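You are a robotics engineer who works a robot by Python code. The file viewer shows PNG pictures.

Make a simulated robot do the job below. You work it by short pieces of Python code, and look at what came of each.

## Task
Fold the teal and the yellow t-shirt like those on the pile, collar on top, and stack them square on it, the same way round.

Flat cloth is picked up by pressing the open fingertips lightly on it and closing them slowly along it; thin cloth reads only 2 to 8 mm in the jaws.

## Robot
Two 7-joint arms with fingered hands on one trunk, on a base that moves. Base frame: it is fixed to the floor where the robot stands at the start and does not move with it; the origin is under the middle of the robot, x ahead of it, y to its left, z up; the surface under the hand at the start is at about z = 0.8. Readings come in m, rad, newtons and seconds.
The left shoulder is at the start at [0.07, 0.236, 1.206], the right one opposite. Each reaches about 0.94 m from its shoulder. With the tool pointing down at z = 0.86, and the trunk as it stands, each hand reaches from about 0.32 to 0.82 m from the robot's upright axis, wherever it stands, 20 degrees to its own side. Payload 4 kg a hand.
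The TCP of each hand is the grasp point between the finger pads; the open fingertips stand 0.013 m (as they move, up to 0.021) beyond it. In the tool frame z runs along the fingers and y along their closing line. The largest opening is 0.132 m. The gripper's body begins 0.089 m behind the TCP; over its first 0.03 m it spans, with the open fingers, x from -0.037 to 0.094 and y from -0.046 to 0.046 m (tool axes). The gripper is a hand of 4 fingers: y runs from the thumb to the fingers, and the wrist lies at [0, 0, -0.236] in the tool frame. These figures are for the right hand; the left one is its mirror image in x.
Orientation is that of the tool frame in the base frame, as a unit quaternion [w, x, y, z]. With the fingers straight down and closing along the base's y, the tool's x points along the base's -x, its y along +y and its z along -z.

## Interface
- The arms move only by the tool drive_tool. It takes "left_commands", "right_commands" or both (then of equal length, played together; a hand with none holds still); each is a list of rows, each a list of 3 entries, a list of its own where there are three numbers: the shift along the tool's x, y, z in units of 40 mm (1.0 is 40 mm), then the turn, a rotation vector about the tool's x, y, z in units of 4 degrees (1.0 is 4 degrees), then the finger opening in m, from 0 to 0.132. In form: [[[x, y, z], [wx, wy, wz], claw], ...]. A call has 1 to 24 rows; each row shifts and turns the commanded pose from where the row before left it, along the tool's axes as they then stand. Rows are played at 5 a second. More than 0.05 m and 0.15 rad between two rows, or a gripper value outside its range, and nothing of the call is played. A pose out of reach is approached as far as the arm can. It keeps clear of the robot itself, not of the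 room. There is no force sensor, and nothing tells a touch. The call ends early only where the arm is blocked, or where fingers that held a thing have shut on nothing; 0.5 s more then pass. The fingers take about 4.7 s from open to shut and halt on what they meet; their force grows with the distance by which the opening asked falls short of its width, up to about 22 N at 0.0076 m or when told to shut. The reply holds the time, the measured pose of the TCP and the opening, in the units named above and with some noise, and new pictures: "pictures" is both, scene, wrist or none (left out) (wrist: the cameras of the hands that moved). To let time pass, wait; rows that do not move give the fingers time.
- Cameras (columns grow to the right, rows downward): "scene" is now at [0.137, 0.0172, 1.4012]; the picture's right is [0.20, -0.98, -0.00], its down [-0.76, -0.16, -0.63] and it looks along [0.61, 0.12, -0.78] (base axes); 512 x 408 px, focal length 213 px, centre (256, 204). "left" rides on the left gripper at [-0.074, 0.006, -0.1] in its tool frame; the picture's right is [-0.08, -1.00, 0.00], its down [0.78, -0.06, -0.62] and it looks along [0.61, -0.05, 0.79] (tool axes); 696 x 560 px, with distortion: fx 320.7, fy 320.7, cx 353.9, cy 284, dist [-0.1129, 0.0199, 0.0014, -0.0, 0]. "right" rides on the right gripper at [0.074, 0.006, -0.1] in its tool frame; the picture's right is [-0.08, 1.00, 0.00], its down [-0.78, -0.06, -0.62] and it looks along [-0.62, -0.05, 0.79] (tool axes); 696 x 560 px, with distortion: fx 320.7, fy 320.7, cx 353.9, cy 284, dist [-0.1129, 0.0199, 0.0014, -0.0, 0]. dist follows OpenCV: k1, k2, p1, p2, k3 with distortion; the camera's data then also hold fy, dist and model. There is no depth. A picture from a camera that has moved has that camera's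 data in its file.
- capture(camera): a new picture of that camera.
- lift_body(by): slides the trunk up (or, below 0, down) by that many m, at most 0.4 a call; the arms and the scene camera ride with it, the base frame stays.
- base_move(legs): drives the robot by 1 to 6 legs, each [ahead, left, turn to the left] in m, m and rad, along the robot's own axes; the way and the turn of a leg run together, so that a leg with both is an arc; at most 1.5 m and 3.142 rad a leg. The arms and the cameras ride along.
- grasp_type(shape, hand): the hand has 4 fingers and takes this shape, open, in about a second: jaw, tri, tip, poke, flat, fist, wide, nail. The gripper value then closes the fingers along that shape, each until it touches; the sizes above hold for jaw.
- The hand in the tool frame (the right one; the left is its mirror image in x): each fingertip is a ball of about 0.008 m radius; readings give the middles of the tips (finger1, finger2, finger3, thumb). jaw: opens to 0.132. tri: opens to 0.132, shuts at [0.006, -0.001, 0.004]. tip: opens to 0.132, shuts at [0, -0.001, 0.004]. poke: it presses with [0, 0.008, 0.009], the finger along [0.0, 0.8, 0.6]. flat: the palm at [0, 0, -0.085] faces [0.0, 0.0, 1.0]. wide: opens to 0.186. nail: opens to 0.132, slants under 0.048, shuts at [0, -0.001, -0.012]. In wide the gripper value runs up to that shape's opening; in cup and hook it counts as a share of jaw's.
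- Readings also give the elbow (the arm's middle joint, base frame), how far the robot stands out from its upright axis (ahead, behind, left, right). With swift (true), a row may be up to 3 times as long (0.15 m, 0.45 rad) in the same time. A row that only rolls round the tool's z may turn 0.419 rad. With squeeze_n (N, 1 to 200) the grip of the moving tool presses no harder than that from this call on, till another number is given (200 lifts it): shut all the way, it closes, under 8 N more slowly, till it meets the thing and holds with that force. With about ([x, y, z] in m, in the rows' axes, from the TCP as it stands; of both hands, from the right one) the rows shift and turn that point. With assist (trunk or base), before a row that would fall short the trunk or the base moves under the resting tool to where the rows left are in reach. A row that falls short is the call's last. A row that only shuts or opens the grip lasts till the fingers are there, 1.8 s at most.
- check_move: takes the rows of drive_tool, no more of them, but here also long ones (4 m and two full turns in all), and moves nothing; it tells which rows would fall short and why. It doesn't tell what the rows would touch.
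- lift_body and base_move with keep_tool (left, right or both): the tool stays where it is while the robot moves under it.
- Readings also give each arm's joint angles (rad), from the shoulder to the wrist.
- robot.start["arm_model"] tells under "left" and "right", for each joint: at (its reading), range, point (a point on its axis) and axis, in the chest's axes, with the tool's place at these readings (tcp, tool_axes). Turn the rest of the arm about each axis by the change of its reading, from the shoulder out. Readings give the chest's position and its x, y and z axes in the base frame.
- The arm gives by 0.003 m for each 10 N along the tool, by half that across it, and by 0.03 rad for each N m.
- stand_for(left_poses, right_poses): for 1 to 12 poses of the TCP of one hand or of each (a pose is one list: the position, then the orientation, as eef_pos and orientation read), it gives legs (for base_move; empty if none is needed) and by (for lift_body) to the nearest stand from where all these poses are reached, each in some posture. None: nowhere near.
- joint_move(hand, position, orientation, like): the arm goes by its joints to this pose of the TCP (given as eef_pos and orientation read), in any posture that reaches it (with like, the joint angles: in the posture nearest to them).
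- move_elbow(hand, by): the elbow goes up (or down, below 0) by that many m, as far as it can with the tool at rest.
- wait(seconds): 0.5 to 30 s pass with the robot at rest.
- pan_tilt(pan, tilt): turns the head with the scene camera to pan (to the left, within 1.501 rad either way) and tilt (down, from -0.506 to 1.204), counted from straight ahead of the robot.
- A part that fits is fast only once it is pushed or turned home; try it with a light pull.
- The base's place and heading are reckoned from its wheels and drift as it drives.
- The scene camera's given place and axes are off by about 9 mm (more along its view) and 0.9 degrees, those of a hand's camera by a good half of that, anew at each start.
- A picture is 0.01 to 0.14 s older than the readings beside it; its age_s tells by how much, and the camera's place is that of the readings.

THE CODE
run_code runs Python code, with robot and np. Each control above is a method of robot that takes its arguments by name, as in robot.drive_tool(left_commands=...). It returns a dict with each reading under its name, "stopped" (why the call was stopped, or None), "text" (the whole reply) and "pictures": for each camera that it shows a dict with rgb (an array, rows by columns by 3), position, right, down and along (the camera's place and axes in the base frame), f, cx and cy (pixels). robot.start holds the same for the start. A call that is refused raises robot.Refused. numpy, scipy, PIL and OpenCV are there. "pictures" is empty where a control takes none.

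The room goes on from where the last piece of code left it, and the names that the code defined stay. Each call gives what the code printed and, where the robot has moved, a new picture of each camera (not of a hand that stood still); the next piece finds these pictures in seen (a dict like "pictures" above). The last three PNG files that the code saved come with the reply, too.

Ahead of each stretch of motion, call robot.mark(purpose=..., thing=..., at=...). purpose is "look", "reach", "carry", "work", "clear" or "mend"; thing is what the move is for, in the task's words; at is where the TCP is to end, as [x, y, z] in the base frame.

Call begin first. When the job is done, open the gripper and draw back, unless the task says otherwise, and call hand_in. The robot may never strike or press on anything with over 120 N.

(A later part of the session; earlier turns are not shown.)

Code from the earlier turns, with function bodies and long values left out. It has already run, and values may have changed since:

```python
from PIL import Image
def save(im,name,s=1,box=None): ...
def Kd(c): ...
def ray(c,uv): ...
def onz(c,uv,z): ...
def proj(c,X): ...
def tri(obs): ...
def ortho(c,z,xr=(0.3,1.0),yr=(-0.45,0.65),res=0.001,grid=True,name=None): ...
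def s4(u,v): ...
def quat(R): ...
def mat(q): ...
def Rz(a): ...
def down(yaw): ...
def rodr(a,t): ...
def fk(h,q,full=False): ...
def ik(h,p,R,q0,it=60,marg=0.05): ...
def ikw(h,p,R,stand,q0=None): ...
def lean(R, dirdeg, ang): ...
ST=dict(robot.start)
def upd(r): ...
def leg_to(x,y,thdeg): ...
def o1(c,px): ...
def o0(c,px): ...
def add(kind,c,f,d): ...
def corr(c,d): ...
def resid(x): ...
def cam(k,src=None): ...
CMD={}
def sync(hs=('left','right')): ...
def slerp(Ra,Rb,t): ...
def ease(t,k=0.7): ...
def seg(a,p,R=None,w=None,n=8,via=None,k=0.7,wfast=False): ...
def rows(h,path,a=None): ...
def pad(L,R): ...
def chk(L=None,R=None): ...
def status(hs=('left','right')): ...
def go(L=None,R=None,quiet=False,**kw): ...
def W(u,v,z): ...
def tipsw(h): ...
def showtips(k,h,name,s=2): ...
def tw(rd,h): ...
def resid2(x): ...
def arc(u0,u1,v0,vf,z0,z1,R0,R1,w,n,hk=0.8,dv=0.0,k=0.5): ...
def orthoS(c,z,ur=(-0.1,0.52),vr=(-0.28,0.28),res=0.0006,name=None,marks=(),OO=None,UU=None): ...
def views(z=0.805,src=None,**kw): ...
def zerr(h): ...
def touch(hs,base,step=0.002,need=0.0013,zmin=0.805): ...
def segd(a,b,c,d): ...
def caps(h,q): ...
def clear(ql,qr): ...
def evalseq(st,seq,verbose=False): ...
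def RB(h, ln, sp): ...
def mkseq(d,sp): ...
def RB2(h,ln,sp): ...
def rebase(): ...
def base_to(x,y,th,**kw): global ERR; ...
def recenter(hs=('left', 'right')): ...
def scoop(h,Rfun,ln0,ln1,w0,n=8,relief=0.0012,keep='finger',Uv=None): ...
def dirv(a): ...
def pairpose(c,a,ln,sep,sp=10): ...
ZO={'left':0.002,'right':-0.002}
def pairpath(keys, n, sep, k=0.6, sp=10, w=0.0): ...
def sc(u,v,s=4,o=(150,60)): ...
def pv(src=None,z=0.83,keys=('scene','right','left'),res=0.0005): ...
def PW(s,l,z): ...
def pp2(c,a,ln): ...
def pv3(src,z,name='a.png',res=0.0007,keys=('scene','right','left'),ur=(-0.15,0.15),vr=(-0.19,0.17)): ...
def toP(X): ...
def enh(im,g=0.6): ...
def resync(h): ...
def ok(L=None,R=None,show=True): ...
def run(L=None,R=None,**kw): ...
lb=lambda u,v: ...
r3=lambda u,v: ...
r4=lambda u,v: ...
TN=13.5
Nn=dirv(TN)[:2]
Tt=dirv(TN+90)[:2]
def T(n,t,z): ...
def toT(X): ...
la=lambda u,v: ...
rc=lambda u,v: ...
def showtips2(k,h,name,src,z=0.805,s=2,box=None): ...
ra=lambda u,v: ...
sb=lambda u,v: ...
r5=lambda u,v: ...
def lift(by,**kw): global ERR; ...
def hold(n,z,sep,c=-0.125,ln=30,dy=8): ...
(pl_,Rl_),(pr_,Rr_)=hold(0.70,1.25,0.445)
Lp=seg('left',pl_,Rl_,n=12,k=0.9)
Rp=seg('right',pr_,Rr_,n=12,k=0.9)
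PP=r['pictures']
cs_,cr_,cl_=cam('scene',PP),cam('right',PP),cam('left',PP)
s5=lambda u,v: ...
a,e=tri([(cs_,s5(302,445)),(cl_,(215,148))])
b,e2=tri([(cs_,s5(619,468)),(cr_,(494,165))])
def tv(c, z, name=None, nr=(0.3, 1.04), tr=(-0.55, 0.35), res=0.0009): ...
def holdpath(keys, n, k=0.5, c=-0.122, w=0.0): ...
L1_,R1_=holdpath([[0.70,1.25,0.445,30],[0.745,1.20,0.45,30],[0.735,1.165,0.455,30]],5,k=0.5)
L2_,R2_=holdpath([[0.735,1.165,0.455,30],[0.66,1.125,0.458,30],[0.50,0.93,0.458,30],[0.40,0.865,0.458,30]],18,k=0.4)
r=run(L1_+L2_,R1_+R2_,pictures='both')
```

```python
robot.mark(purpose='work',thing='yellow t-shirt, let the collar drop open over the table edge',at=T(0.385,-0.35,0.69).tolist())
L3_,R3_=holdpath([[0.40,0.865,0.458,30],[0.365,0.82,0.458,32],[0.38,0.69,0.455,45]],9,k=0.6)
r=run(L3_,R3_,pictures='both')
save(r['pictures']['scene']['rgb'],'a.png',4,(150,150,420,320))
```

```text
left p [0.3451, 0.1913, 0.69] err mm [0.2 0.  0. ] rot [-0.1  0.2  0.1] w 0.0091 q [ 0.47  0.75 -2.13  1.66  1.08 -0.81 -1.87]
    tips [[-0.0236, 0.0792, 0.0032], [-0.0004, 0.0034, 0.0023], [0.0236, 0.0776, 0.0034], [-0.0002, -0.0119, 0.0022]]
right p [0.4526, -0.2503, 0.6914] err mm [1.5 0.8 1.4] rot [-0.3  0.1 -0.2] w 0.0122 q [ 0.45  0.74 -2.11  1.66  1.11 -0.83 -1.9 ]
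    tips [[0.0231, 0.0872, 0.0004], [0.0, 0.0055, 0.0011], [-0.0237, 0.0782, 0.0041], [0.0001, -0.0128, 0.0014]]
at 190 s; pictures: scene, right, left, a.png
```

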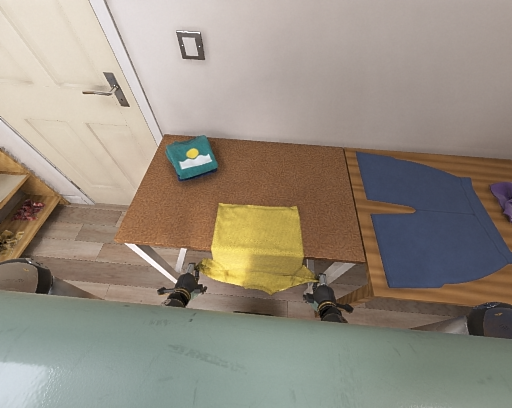

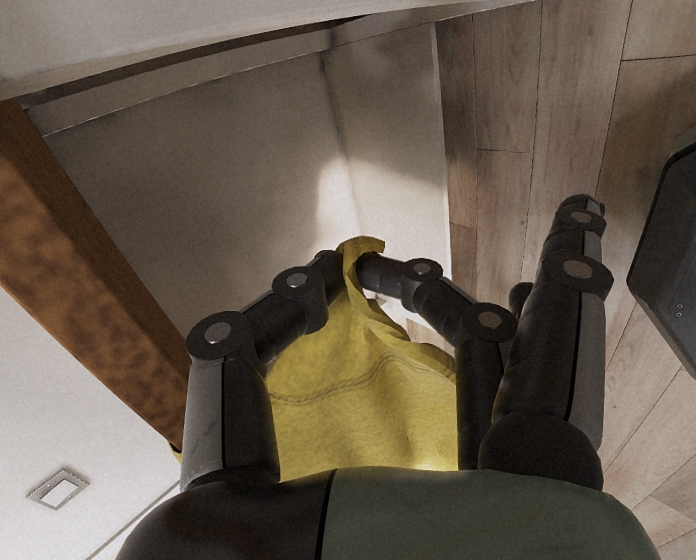

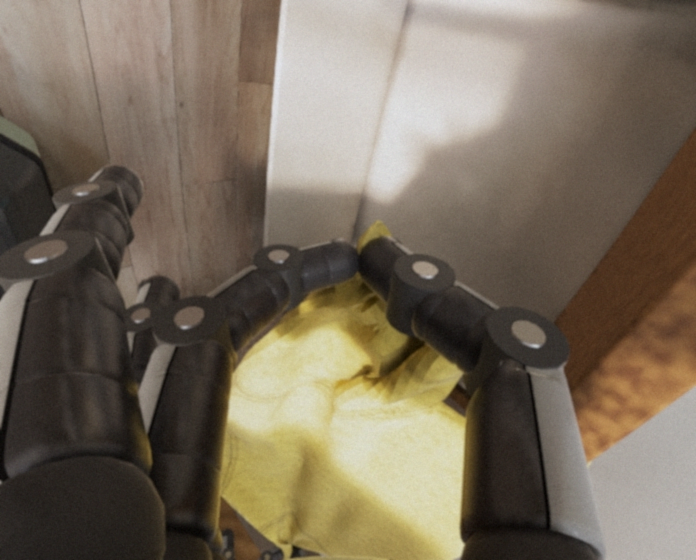

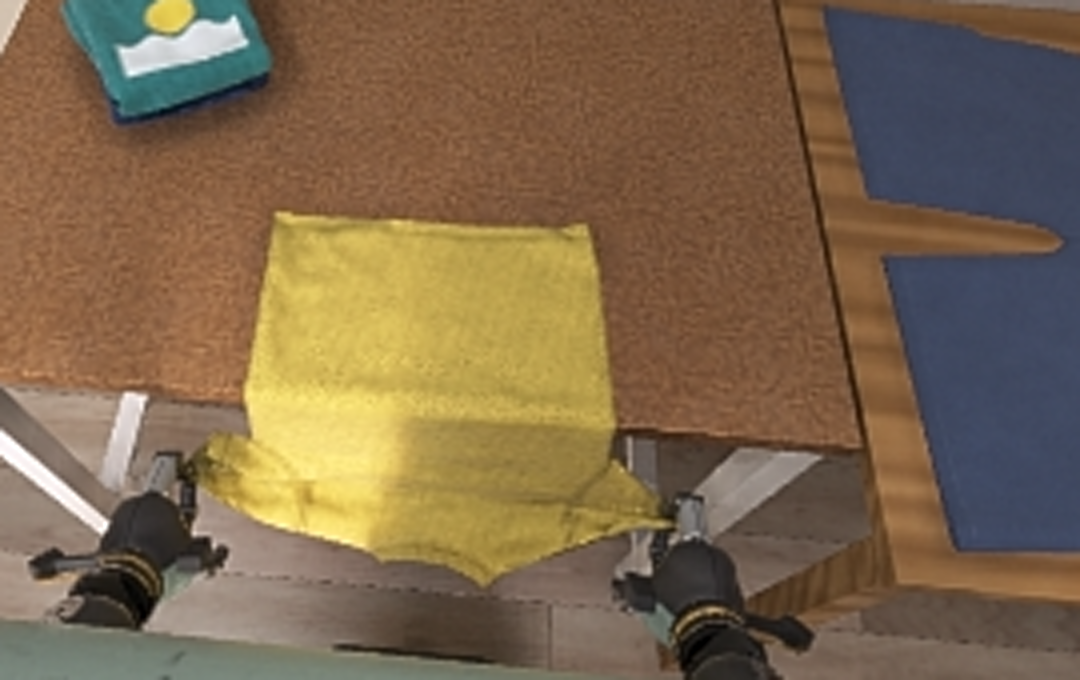

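```python
L4_,R4_=holdpath([[0.38,0.69,0.455,45],[0.335,0.76,0.455,32],[0.345,0.87,0.455,15],[0.43,0.875,0.455,15]],10,k=0.3)
L5_,R5_=holdpath([[0.43,0.875,0.455,15],[0.50,0.875,0.455,15],[0.53,0.835,0.455,12]],6,k=0.4)
robot.mark(purpose='work',thing='yellow t-shirt, set the sleeves on the table',at=R5_[-1][0].tolist())
r=run(L4_+L5_,R4_+R5_,pictures='both')
save(r['pictures']['scene']['rgb'],'a.png',4,(150,150,420,320))
```

```text
left p [0.4913, 0.2273, 0.834] err mm [ 0.6  1.  -1. ] rot [ 0.  -0.1 -0.2] w 0.0087 q [ 1.01  0.83 -1.47  1.81 -1.17 -0.6  -0.62]
    tips [[-0.0236, 0.0792, 0.0032], [-0.0004, 0.0034, 0.0023], [0.0236, 0.0776, 0.0034], [-0.0002, -0.0119, 0.0022]]
right p [0.5994, -0.2146, 0.8357] err mm [2.5 1.5 0.7] rot [-0.2  0.2  0.1] w 0.0122 q [ 1.04  0.83 -1.51  1.82 -1.17 -0.59 -0.58]
    tips [[0.0231, 0.0872, 0.0004], [0.0, 0.0055, 0.0011], [-0.0237, 0.0782, 0.0041], [0.0001, -0.0128, 0.0014]]
at 194 s; pictures: scene, right, left, a.png
```

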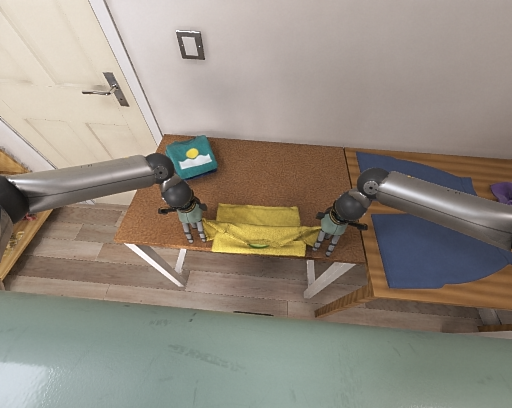

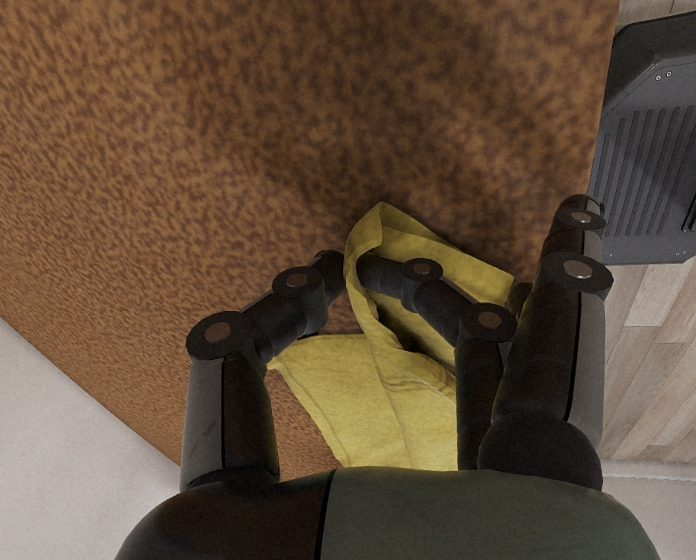

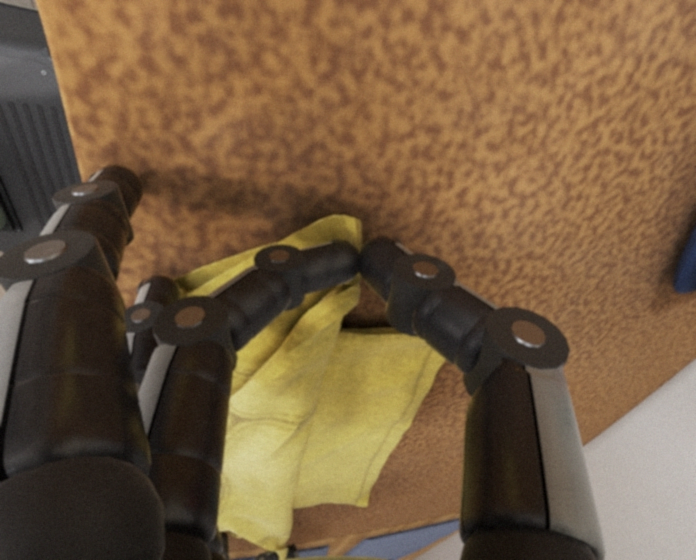

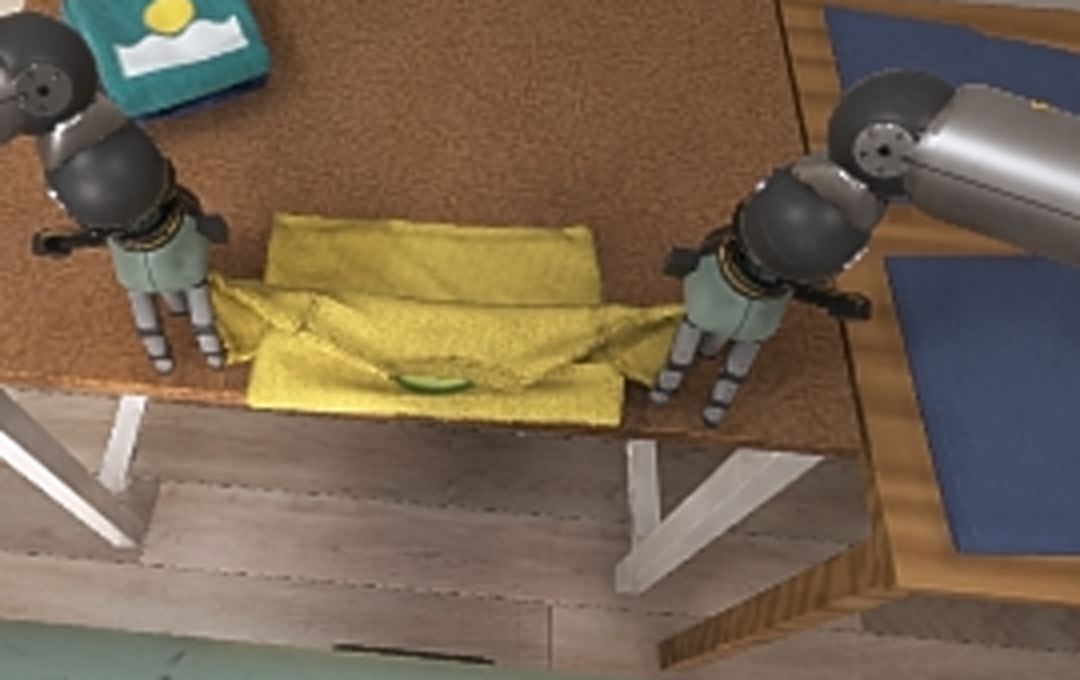

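```python
import inspect
now={}
for k in ('scene','left','right'):
    r=robot.capture(camera=k); now[k]=r['pictures'][k]
seen=now
status()
save(now['scene']['rgb'],'s.png',2)
im=tv(cam('scene',now),0.803,'tv.png')
save(np.hstack([now['left']['rgb'],now['right']['rgb']]),'lr.png')
```

```text
left p [0.4913, 0.2273, 0.834] err mm [ 0.6  1.  -1. ] rot [ 0.  -0.1 -0.2] w 0.0087 q [ 1.01  0.83 -1.47  1.81 -1.17 -0.6  -0.62]
    tips [[-0.0236, 0.0792, 0.0032], [-0.0004, 0.0034, 0.0023], [0.0236, 0.0776, 0.0034], [-0.0002, -0.0119, 0.0022]]
right p [0.5994, -0.2146, 0.8357] err mm [2.5 1.5 0.7] rot [-0.2  0.2  0.1] w 0.0122 q [ 1.04  0.83 -1.51  1.82 -1.17 -0.59 -0.58]
    tips [[0.0231, 0.0872, 0.0004], [0.0, 0.0055, 0.0011], [-0.0237, 0.0782, 0.0041], [0.0001, -0.0128, 0.0014]]
at 194 s; pictures: s.png, tv.png, lr.png
```

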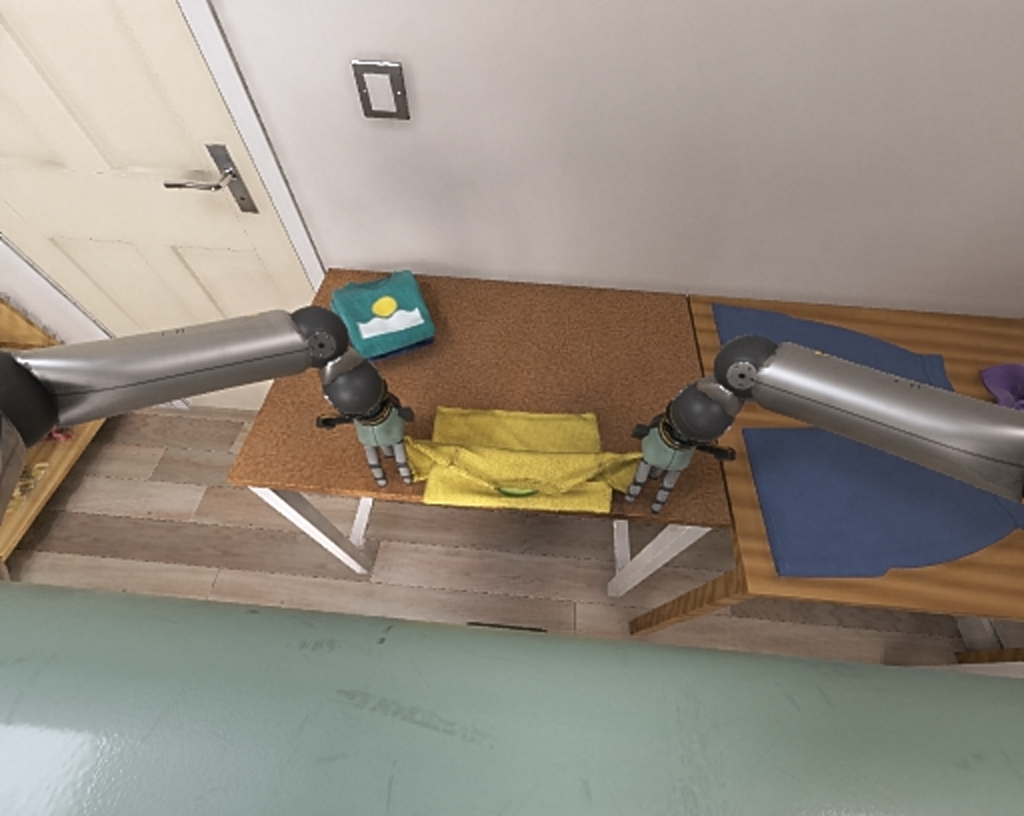

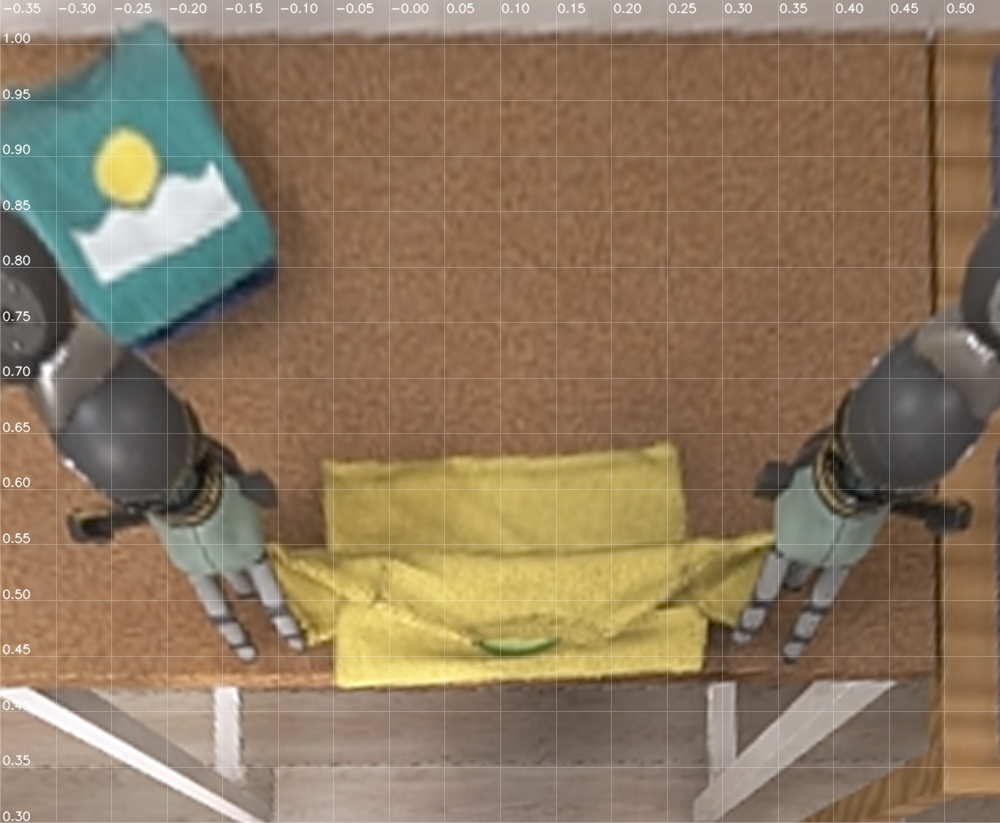

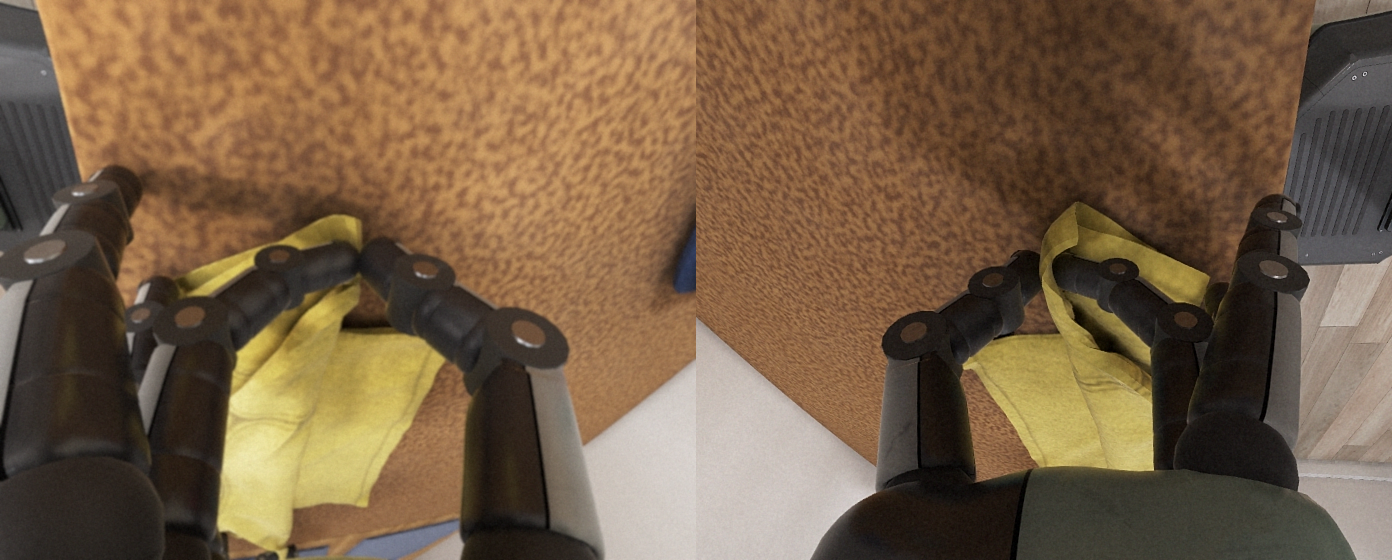

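```python
cl,cr,cs=cam('left',now),cam('right',now),cam('scene',now)
a=tv(cl,0.806,nr=(0.42,0.72),tr=(-0.15,0.2),res=0.0005)
b=tv(cr,0.806,nr=(0.42,0.72),tr=(-0.42,-0.07),res=0.0005)
Image.fromarray(np.hstack([a,b])).save('a.png')
tv(cs,0.806,'b.png',nr=(0.38,0.72),tr=(-0.42,0.2),res=0.0005)
def hemR(h,sp=12,fw=0,dy=0):
    if h=='left': return lean(lean(down(TN+180-dy),TN-90,sp),TN,fw)
    return lean(lean(down(TN+dy),TN+90,sp),TN,fw)
def hemP(n,z,fw,c=-0.11,sep=0.28,sp=12,dy=0):
    return ((T(n,c+sep/2,z),hemR('left',sp,fw,dy)),(T(n,c-sep/2,z),hemR('right',sp,fw,dy)))
for nb in (0.04,0.10,0.16,0.21):
  for cz in (1.3457,1.25):
    p=T(nb,-0.125,0)
    print(nb,cz,evalseq((p[0],p[1],TN,cz),[hemP(0.56,0.88,0,dy=40),hemP(0.61,0.82,0),hemP(0.52,0.98,-10),hemP(0.44,1.02,-15),hemP(0.62,0.9,0),hemP(0.75,0.88,10),hemP(0.87,0.83,10),hemP(0.87,0.83,25)]))
print(robot.start['arm_model']['left'])
```

```text
0.04 1.3457 [(0, 0, 232), (0, 0, 232), (0, 0, 232), (0, 0, 232), (0, 0, 232), (0, 0, 232), (87, 90, 196), (36, 38, 226)]
0.04 1.25 [(0, 0, 232), (0, 0, 232), (0, 0, 232), (0, 0, 232), (0, 0, 232), (0, 0, 232), (63, 65, 198), (0, 0, 232)]
0.1 1.3457 [(0, 0, 232), (0, 0, 232), (0, 0, 232), (0, 0, 232), (0, 0, 232), (0, 0, 232), (28, 31, 223), (0, 0, 232)]
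0.1 1.25 [(0, 0, 232), (0, 0, 232), (0, 0, 232), (0, 0, 232), (0, 0, 232), (0, 0, 232), (0, 0, 225), (0, 28, 232)]
0.16 1.3457 [(0, 0, 232), (0, 0, 232), (0, 0, 232), (0, 0, 232), (0, 0, 232), (0, 0, 232), (0, 0, 232), (0, 0, 232)]
0.16 1.25 [(0, 0, 232), (0, 0, 232), (0, 0, 232), (9, 5, 229), (0, 0, 232), (0, 0, 232), (0, 0, 232), (0, 0, 232)]
0.21 1.3457 [(0, 0, 232), (0, 0, 232), (0, 0, 232), (31, 27, 222), (0, 0, 232), (0, 0, 232), (0, 0, 232), (0, 0, 232)]
0.21 1.25 [(0, 0, 232), (0, 0, 232), (0, 0, 232), (49, 44, 212), (0, 0, 232), (0, 0, 232), (0, 0, 232), (0, 0, 232)]
{'at': [2.55848, 0.65415, -2.20837, 2.12407, -1.21789, 0.6428, -1.80991], 'range': [[-1.15192, 2.96706], [-0.40143, 2.56563], [-2.56563, 2.56563], [0.03491, 2.51327], [-1.46608, 1.46608], [-2.00713, 2.00713], [-3.00197, 3.00197]], 'point': [[0.066, 0.1618, 0.0006], [0.066, 0.2351, 0.0006], [0.1113, 0.2985, 0.0698], [0.2411, 0.4263, 0.2339], [0.3839, 0.1905, 0.1749], [0.4302, 0.2019, 0.1126], [0.4308, 0.2023, 0.0576]], 'axis': [[0.0, -1.0, -0.0004], [-0.8366, -0.0002, 0.5479], [-0.4348, -0.6082, -0.6641], [0.4738, 0.4727, -0.7431], [-0.7724, -0.1823, -0.6084], [-0.2332, 0.9724, 0.0047], [-0.0099, -0.0072, 0.9999]], 'slides': [False, False, False, False, False, False, False], 'tcp': [0.4326, 0.2036, -0.1237], 'tool_axes': [[-0.9999, 0.0038, -0.0099], [0.0037, 1.0, 0.0073], [0.0099, 0.0072, -0.9999]]}
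at 194 s; pictures: a.png, b.png
```

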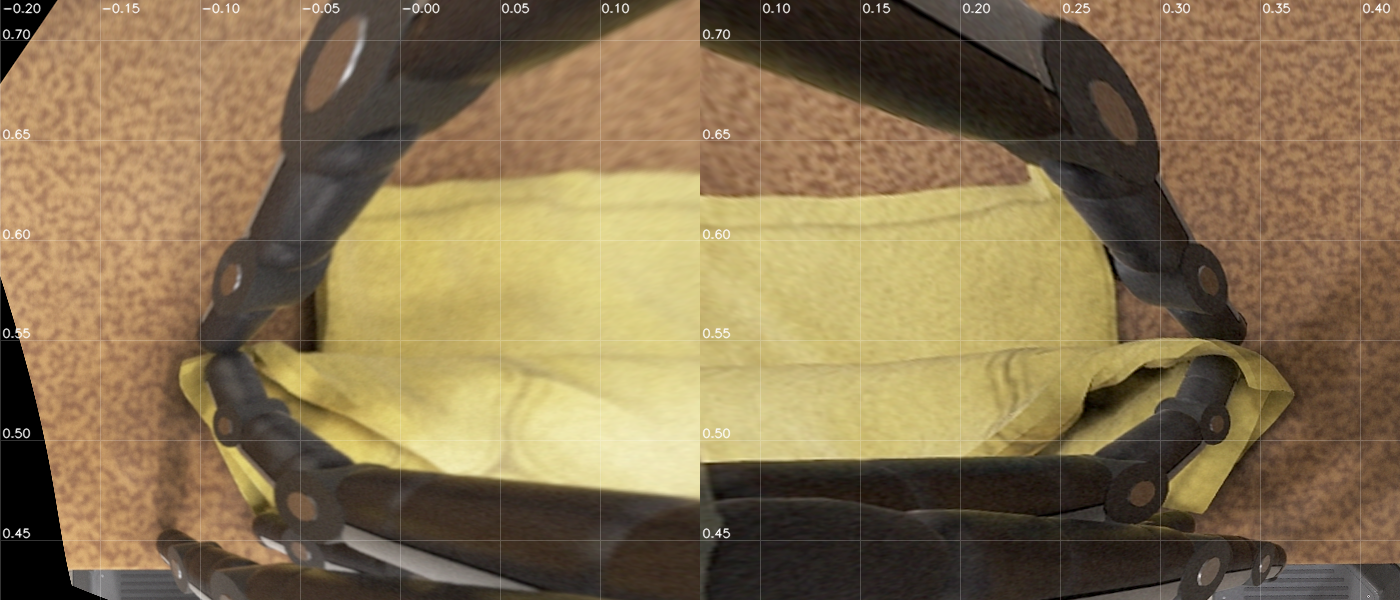

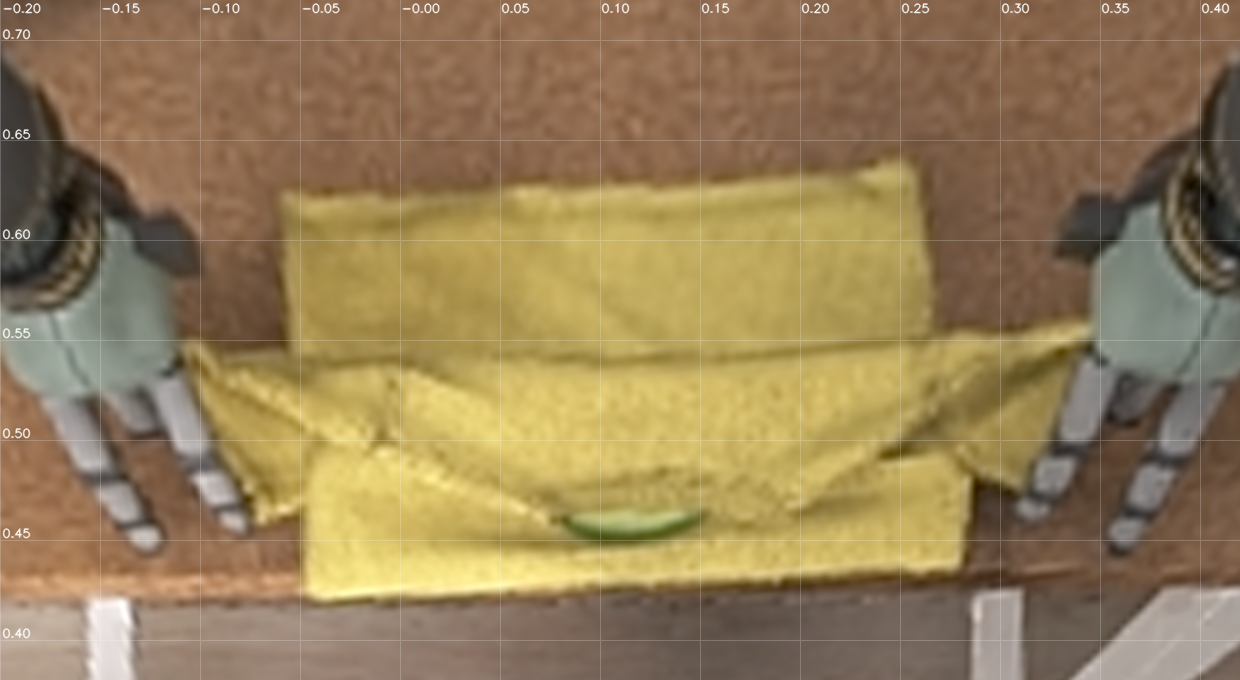

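```python
robot.mark(purpose="clear",thing="yellow t-shirt sleeves",at=CMD['left'][0].tolist())
P={}
tg={'left':T(0.60,0.020,0.868),'right':T(0.605,-0.252,0.868)}
for h in ('left','right'):
    p0,R0,_=CMD[h]
    a=seg(h,p0+[0,0,-0.006],w=0.032,n=5,wfast=True)
    b=seg(a[-1],p0+[0,0,0.04],n=4,k=0.3)
    c=seg(b[-1],tg[h],hemR(h,12,0),w=0.032,n=14,via=[(p0+tg[h])/2+[0,0,0.055]],k=0.5)
    P[h]=(a,b,c)
print(ok(sum(P['left'],[]),sum(P['right'],[])))
run(P['left'][0]+P['left'][1],P['right'][0]+P['right'][1],quiet=True)
robot.mark(purpose="reach",thing="yellow t-shirt hem corners",at=tg['left'].tolist())
run(P['left'][2],P['right'][2])
```

```text
True
left p [0.5792, 0.1605, 0.8672] err mm [ 0.4  1.  -0.8] rot [-0.3  0.2 -0.1] w 0.0323 q [ 1.18  0.56 -1.46  1.37 -1.25 -0.15  0.72]
    tips [[-0.0234, 0.1019, -0.012], [0.0002, 0.0246, 0.0047], [0.0224, 0.1033, -0.0128], [0.0003, -0.0265, 0.0026]]
right p [0.6493, -0.1027, 0.8682] err mm [2.2 1.1 0.2] rot [-0.   0.2 -0.3] w 0.0319 q [ 1.19  0.54 -1.48  1.36 -1.24 -0.14  0.76]
    tips [[0.0235, 0.1024, -0.012], [0.0, 0.0235, 0.0049], [-0.0237, 0.1026, -0.0121], [0.0, -0.0252, 0.0041]]
at 200 s; pictures: scene, right, left
```

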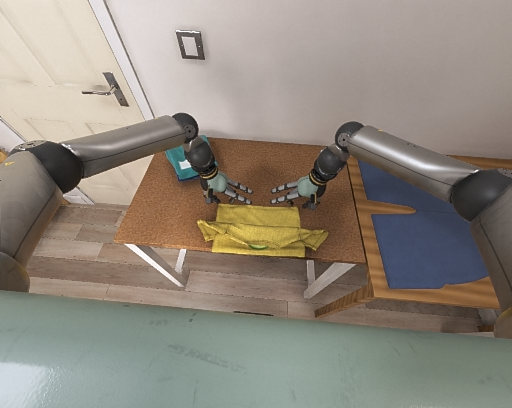

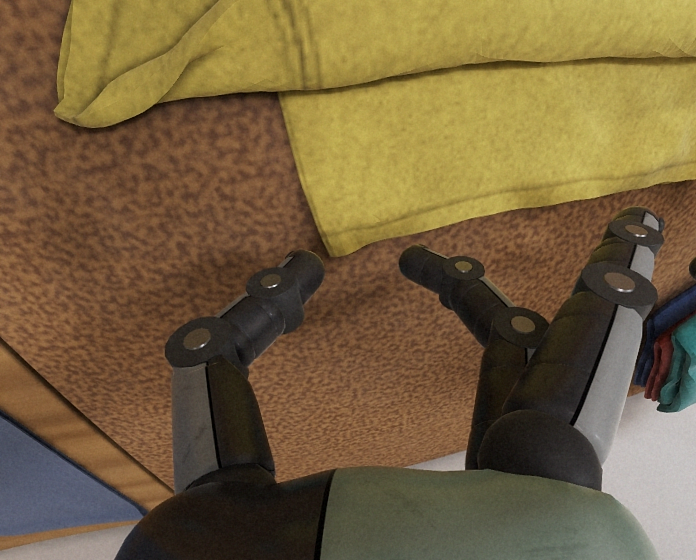

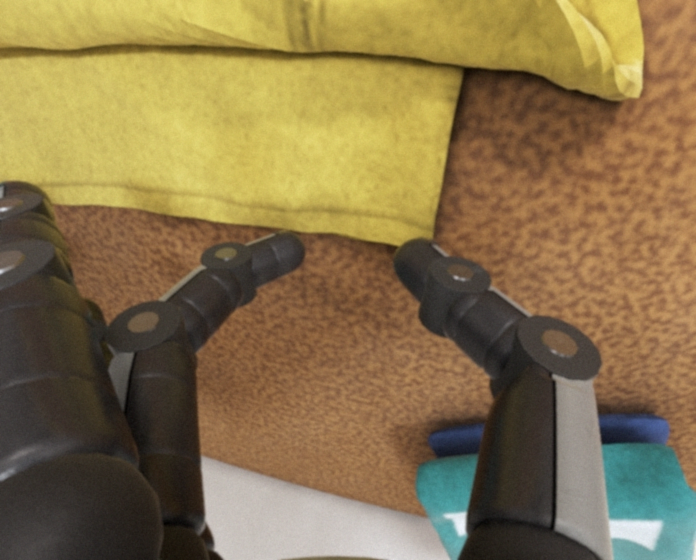

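```python
cl,cr,cs=cam('left'),cam('right'),cam('scene')
for z in (0.803,0.808,0.813):
    print(z,'L corner',toT(onz(cl,(433,246),z)).round(4),'L edge',toT(onz(cl,(463,70),z)).round(4),'R corner',toT(onz(cr,(332,257),z)).round(4),'R edge',toT(onz(cr,(279,94),z)).round(4))
a=tv(cl,0.806,nr=(0.42,0.72),tr=(-0.15,0.2),res=0.0005)
b=tv(cr,0.806,nr=(0.42,0.72),tr=(-0.42,-0.07),res=0.0005)
Image.fromarray(np.hstack([a,b])).save('a.png')
tv(cs,0.806,'b.png',nr=(0.38,0.72),tr=(-0.42,0.2),res=0.0005)
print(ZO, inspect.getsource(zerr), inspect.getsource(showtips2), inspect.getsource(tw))
```

```text
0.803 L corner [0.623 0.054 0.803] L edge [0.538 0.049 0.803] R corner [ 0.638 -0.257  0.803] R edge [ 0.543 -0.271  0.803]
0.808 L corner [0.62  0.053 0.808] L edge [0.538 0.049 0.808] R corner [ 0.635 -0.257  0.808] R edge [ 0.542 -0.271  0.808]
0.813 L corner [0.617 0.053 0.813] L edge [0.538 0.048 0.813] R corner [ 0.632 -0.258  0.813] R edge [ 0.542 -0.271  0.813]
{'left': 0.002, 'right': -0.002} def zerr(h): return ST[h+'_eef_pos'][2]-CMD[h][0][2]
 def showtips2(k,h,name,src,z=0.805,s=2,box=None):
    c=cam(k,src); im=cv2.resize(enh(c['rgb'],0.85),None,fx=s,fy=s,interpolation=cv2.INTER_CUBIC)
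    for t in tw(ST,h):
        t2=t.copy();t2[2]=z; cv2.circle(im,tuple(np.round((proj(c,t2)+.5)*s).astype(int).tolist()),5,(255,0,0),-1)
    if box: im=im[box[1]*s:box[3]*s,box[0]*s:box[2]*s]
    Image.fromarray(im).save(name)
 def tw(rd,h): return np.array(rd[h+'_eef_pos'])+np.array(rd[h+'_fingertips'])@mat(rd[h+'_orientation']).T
at 200 s; pictures: a.png, b.png
```

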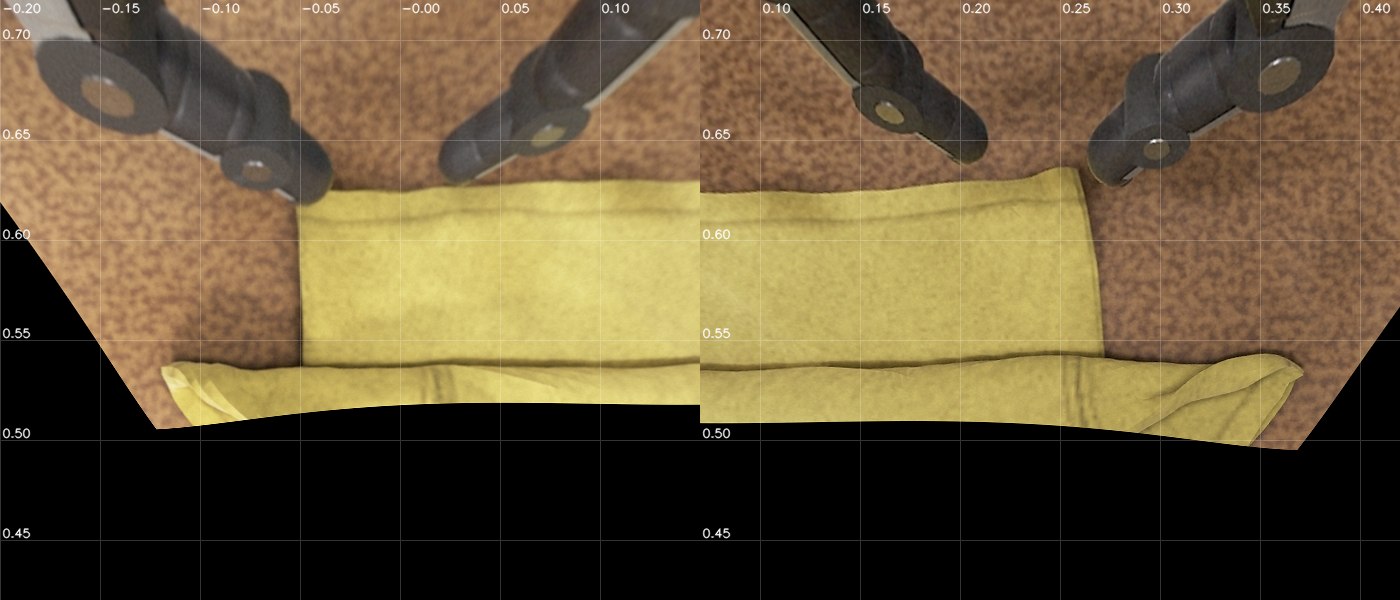

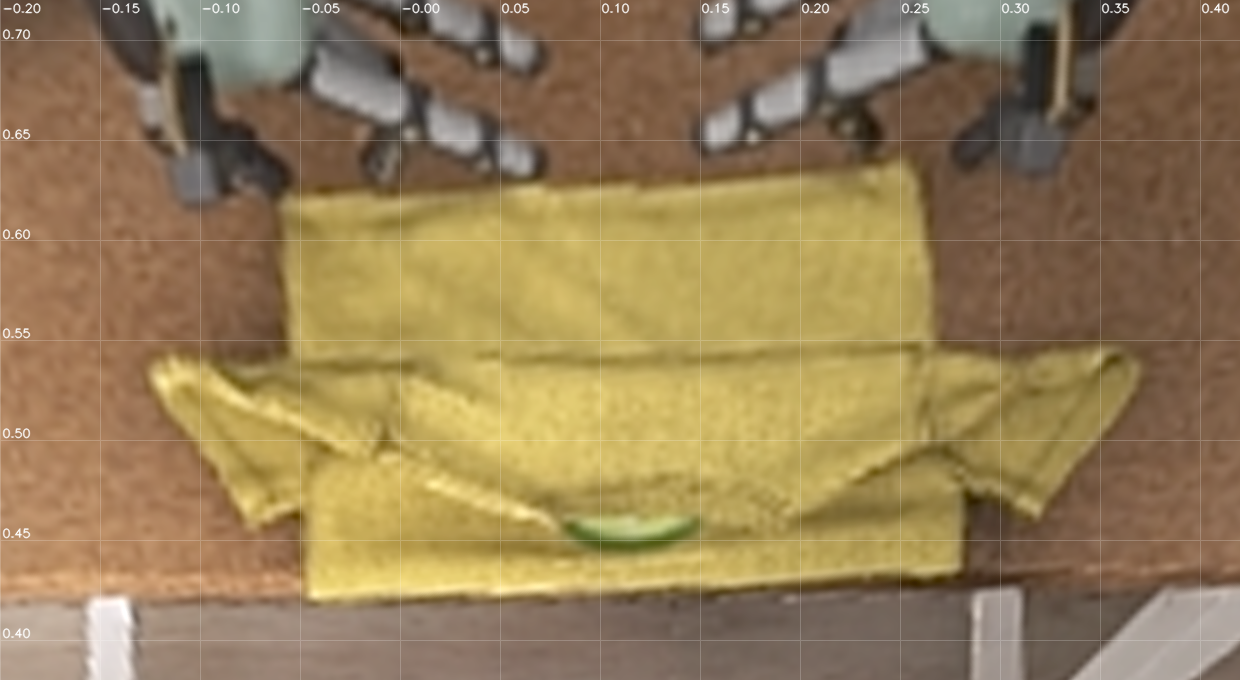

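```python
robot.mark(purpose="reach",thing="yellow t-shirt hem corners",at=T(0.60,0.03,0.817).tolist())
L=seg('left',T(0.600,0.030,0.826),hemR('left',6),n=6)
R=seg('right',T(0.610,-0.243,0.824),hemR('right',6),n=6)
run(L,R,quiet=True)
recenter()
touch(('left','right'),{'left':0,'right':0},step=0.003,need=0.0016)
status()
for h in ('left','right'): print(h,[toT(x).round(4).tolist() for x in tw(ST,h)])
```

```text
{'left': (np.float64(0.8226), np.float64(0.3)), 'right': (np.float64(0.8209), np.float64(0.6))}
{'left': (np.float64(0.8196), np.float64(1.4)), 'right': (np.float64(0.8179), np.float64(1.1))}
{'left': (np.float64(0.8166), np.float64(4.1)), 'right': (np.float64(0.8149), np.float64(0.8))}
{'right': (np.float64(0.8119), np.float64(3.3))}
left p [0.5767, 0.1703, 0.8208] err mm [-0.5 -0.3  4.2] rot [ 0.4 -0.1 -0.2] w 0.0319 q [ 1.14  0.48 -1.53  1.25 -1.23 -0.23  0.69]
    tips [[-0.0234, 0.1019, -0.012], [0.0002, 0.0246, 0.0047], [0.0224, 0.1033, -0.0128], [-0.0005, -0.025, 0.0029]]
right p [0.6521, -0.0926, 0.8152] err mm [-0.8  0.2  3.3] rot [-0.1  0.1 -0.2] w 0.0323 q [ 1.16  0.39 -1.56  1.17 -1.21 -0.21  0.72]
    tips [[0.0235, 0.1024, -0.012], [0.0, 0.0235, 0.0049], [-0.0237, 0.1026, -0.0121], [0.0, -0.0256, 0.0033]]
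left [[0.5768, -0.0692, 0.8428], [0.6007, 0.006, 0.8186], [0.6226, -0.0706, 0.8438], [0.6001, 0.0556, 0.8154]]
right [[0.5893, -0.1416, 0.8377], [0.6125, -0.2184, 0.8127], [0.6365, -0.1415, 0.8377], [0.6124, -0.2674, 0.8093]]
at 205 s; pictures: scene, right, left
```

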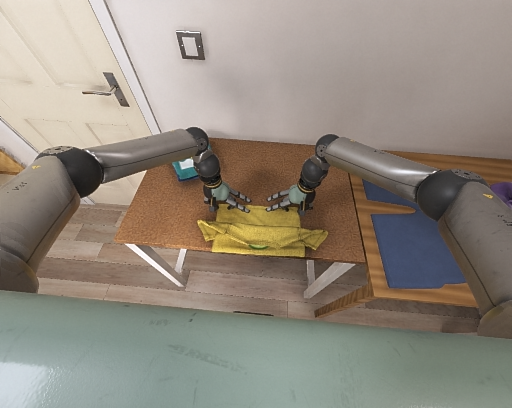

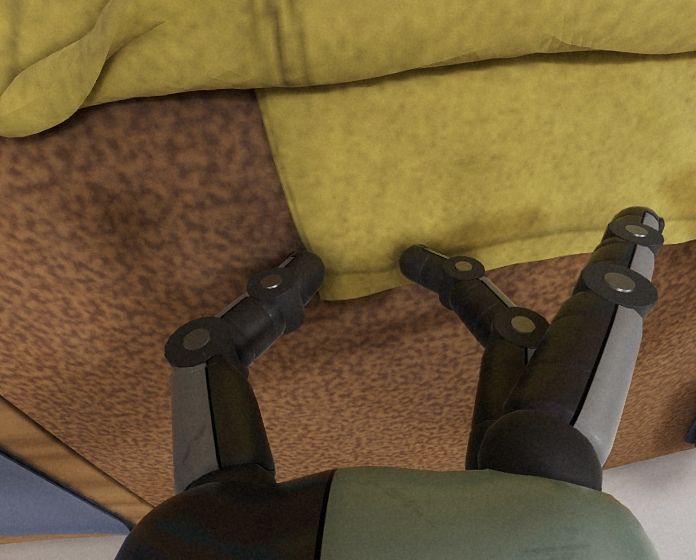

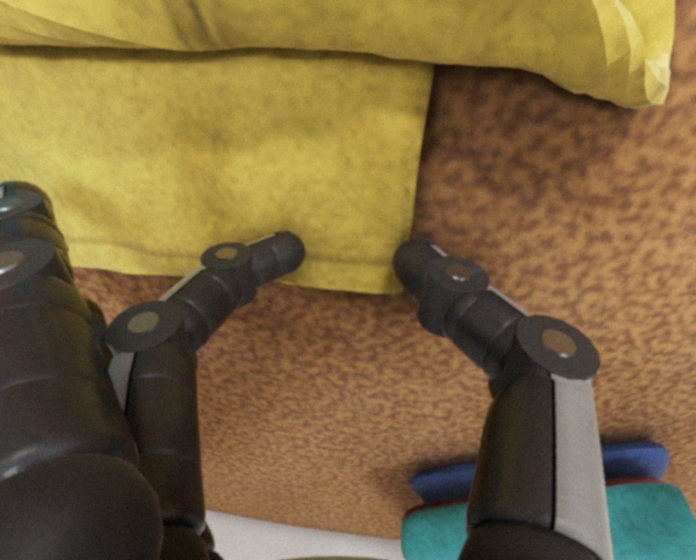

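```python
robot.mark(purpose="work",thing="yellow t-shirt hem corners",at=T(0.60,0.02,0.85).tolist())
L=scoop('left',lambda a:hemR('left',a),6,7,0.032,n=8,relief=0.0025,Uv=np.r_[-Tt,0])
R=scoop('right',lambda a:hemR('right',a),6,7,0.032,n=8,relief=0.0016,Uv=np.r_[Tt,0])
L+= [L[-1]]*3; R+=[R[-1]]*3
run(L,R)
```

```text
left p [0.5794, 0.1582, 0.8195] err mm [-0.8 -0.1  1.9] rot [ 0.2  0.2 -0. ] w 0.0091 q [ 1.14  0.47 -1.52  1.25 -1.22 -0.23  0.7 ]
    tips [[-0.0233, 0.0791, 0.0027], [0.0001, 0.0034, 0.0008], [0.0239, 0.0783, 0.0043], [0.0, -0.013, 0.0027]]
right p [0.6487, -0.0806, 0.8134] err mm [-1.2 -0.1  1.4] rot [-0.2 -0.  -0.2] w 0.0099 q [ 1.15  0.38 -1.55  1.17 -1.2  -0.22  0.73]
    tips [[0.0229, 0.0778, 0.0033], [0.0003, 0.0038, 0.0013], [-0.0232, 0.0775, 0.0045], [0.0002, -0.0124, 0.0019]]
at 207 s; pictures: scene, right, left
```

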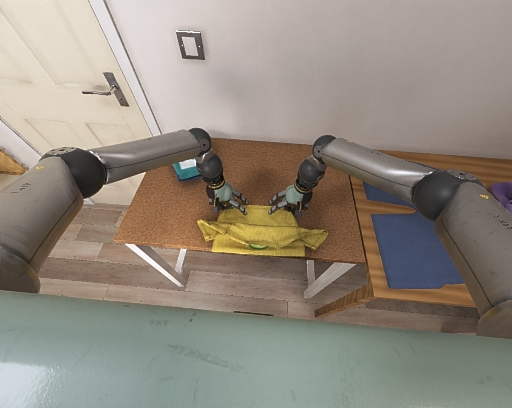

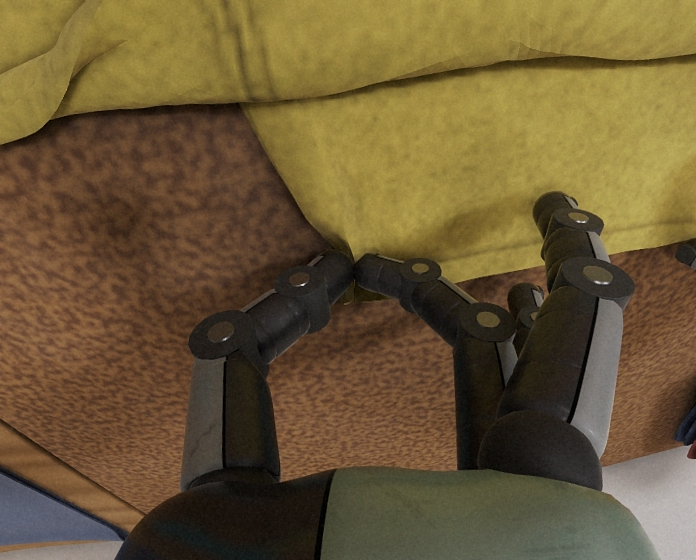

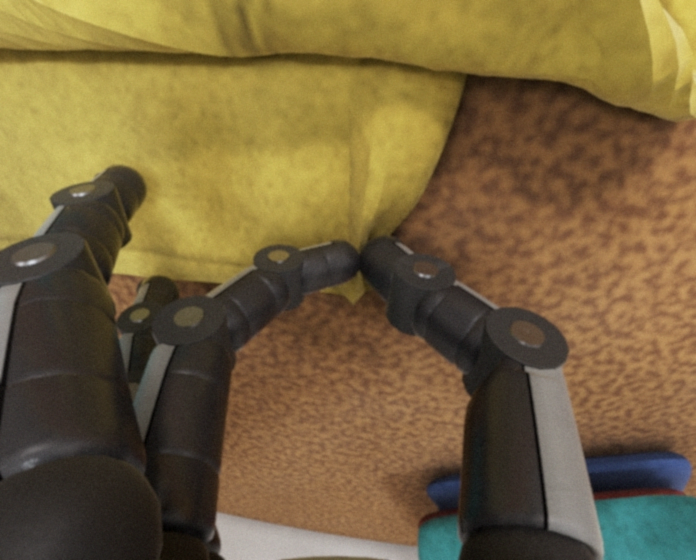

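```python
def hempath(keys,n,k=0.5,w=0.0,sp=8):
    # Bezier rows [n,z,c,sep,fw]
    Lp,Rp=[],[]
    for i in range(1,n+1):
        t=ease(i/n,k); pts=[np.array(q,float) for q in keys]
        while len(pts)>1: pts=[(1-t)*x+t*y for x,y in zip(pts[:-1],pts[1:])]
        q=pts[0]; a,b=hemP(q[0],q[1],q[4],c=q[2],sep=q[3],sp=sp)
        Lp.append((a[0]+[0,0,0.003]+DN*np.r_[Nn,0]*-1,a[1],w)); Rp.append((b[0]-[0,0,0.003]+DN*np.r_[Nn,0],b[1],w))
    return Lp,Rp
pl,pr=toT(CMD['left'][0]),toT(CMD['right'][0]); print(pl,pr)
DN=0.003
c0=(pl[1]+pr[1])/2; s0=pl[1]-pr[1]
L,R=hempath([[0.606,0.816,c0,s0,0],[0.60,0.90,c0,s0,0],[0.54,0.99,c0-0.01,s0+0.003,3],[0.46,1.00,c0-0.04,s0+0.004,5],[0.415,0.985,-0.165,s0+0.004,5]],18)
robot.mark(purpose="work",thing="yellow t-shirt",at=L[-1][0].tolist())
run(L,R)
```

```text
[0.601 0.018 0.818] [ 0.613 -0.23   0.812]
left p [0.4092, 0.0575, 0.9884] err mm [-0.5 -1.   0.4] rot [-0.   0.5 -0.2] w 0.0087 q [ 1.68  0.57 -1.84  2.33 -1.23 -0.18  1.7 ]
    tips [[-0.0233, 0.0791, 0.0027], [0.0001, 0.0034, 0.0008], [0.0239, 0.0783, 0.0043], [0.0, -0.013, 0.0027]]
right p [0.4735, -0.1857, 0.9823] err mm [-0.9 -0.1  0.3] rot [-0.3  0.2  0.1] w 0.0095 q [ 1.59  0.89 -1.78  2.39 -1.29 -0.21  1.46]
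    tips [[0.0229, 0.0778, 0.0033], [0.0003, 0.0038, 0.0013], [-0.0232, 0.0775, 0.0045], [0.0002, -0.0124, 0.0019]]
at 212 s; pictures: scene, right, left
```

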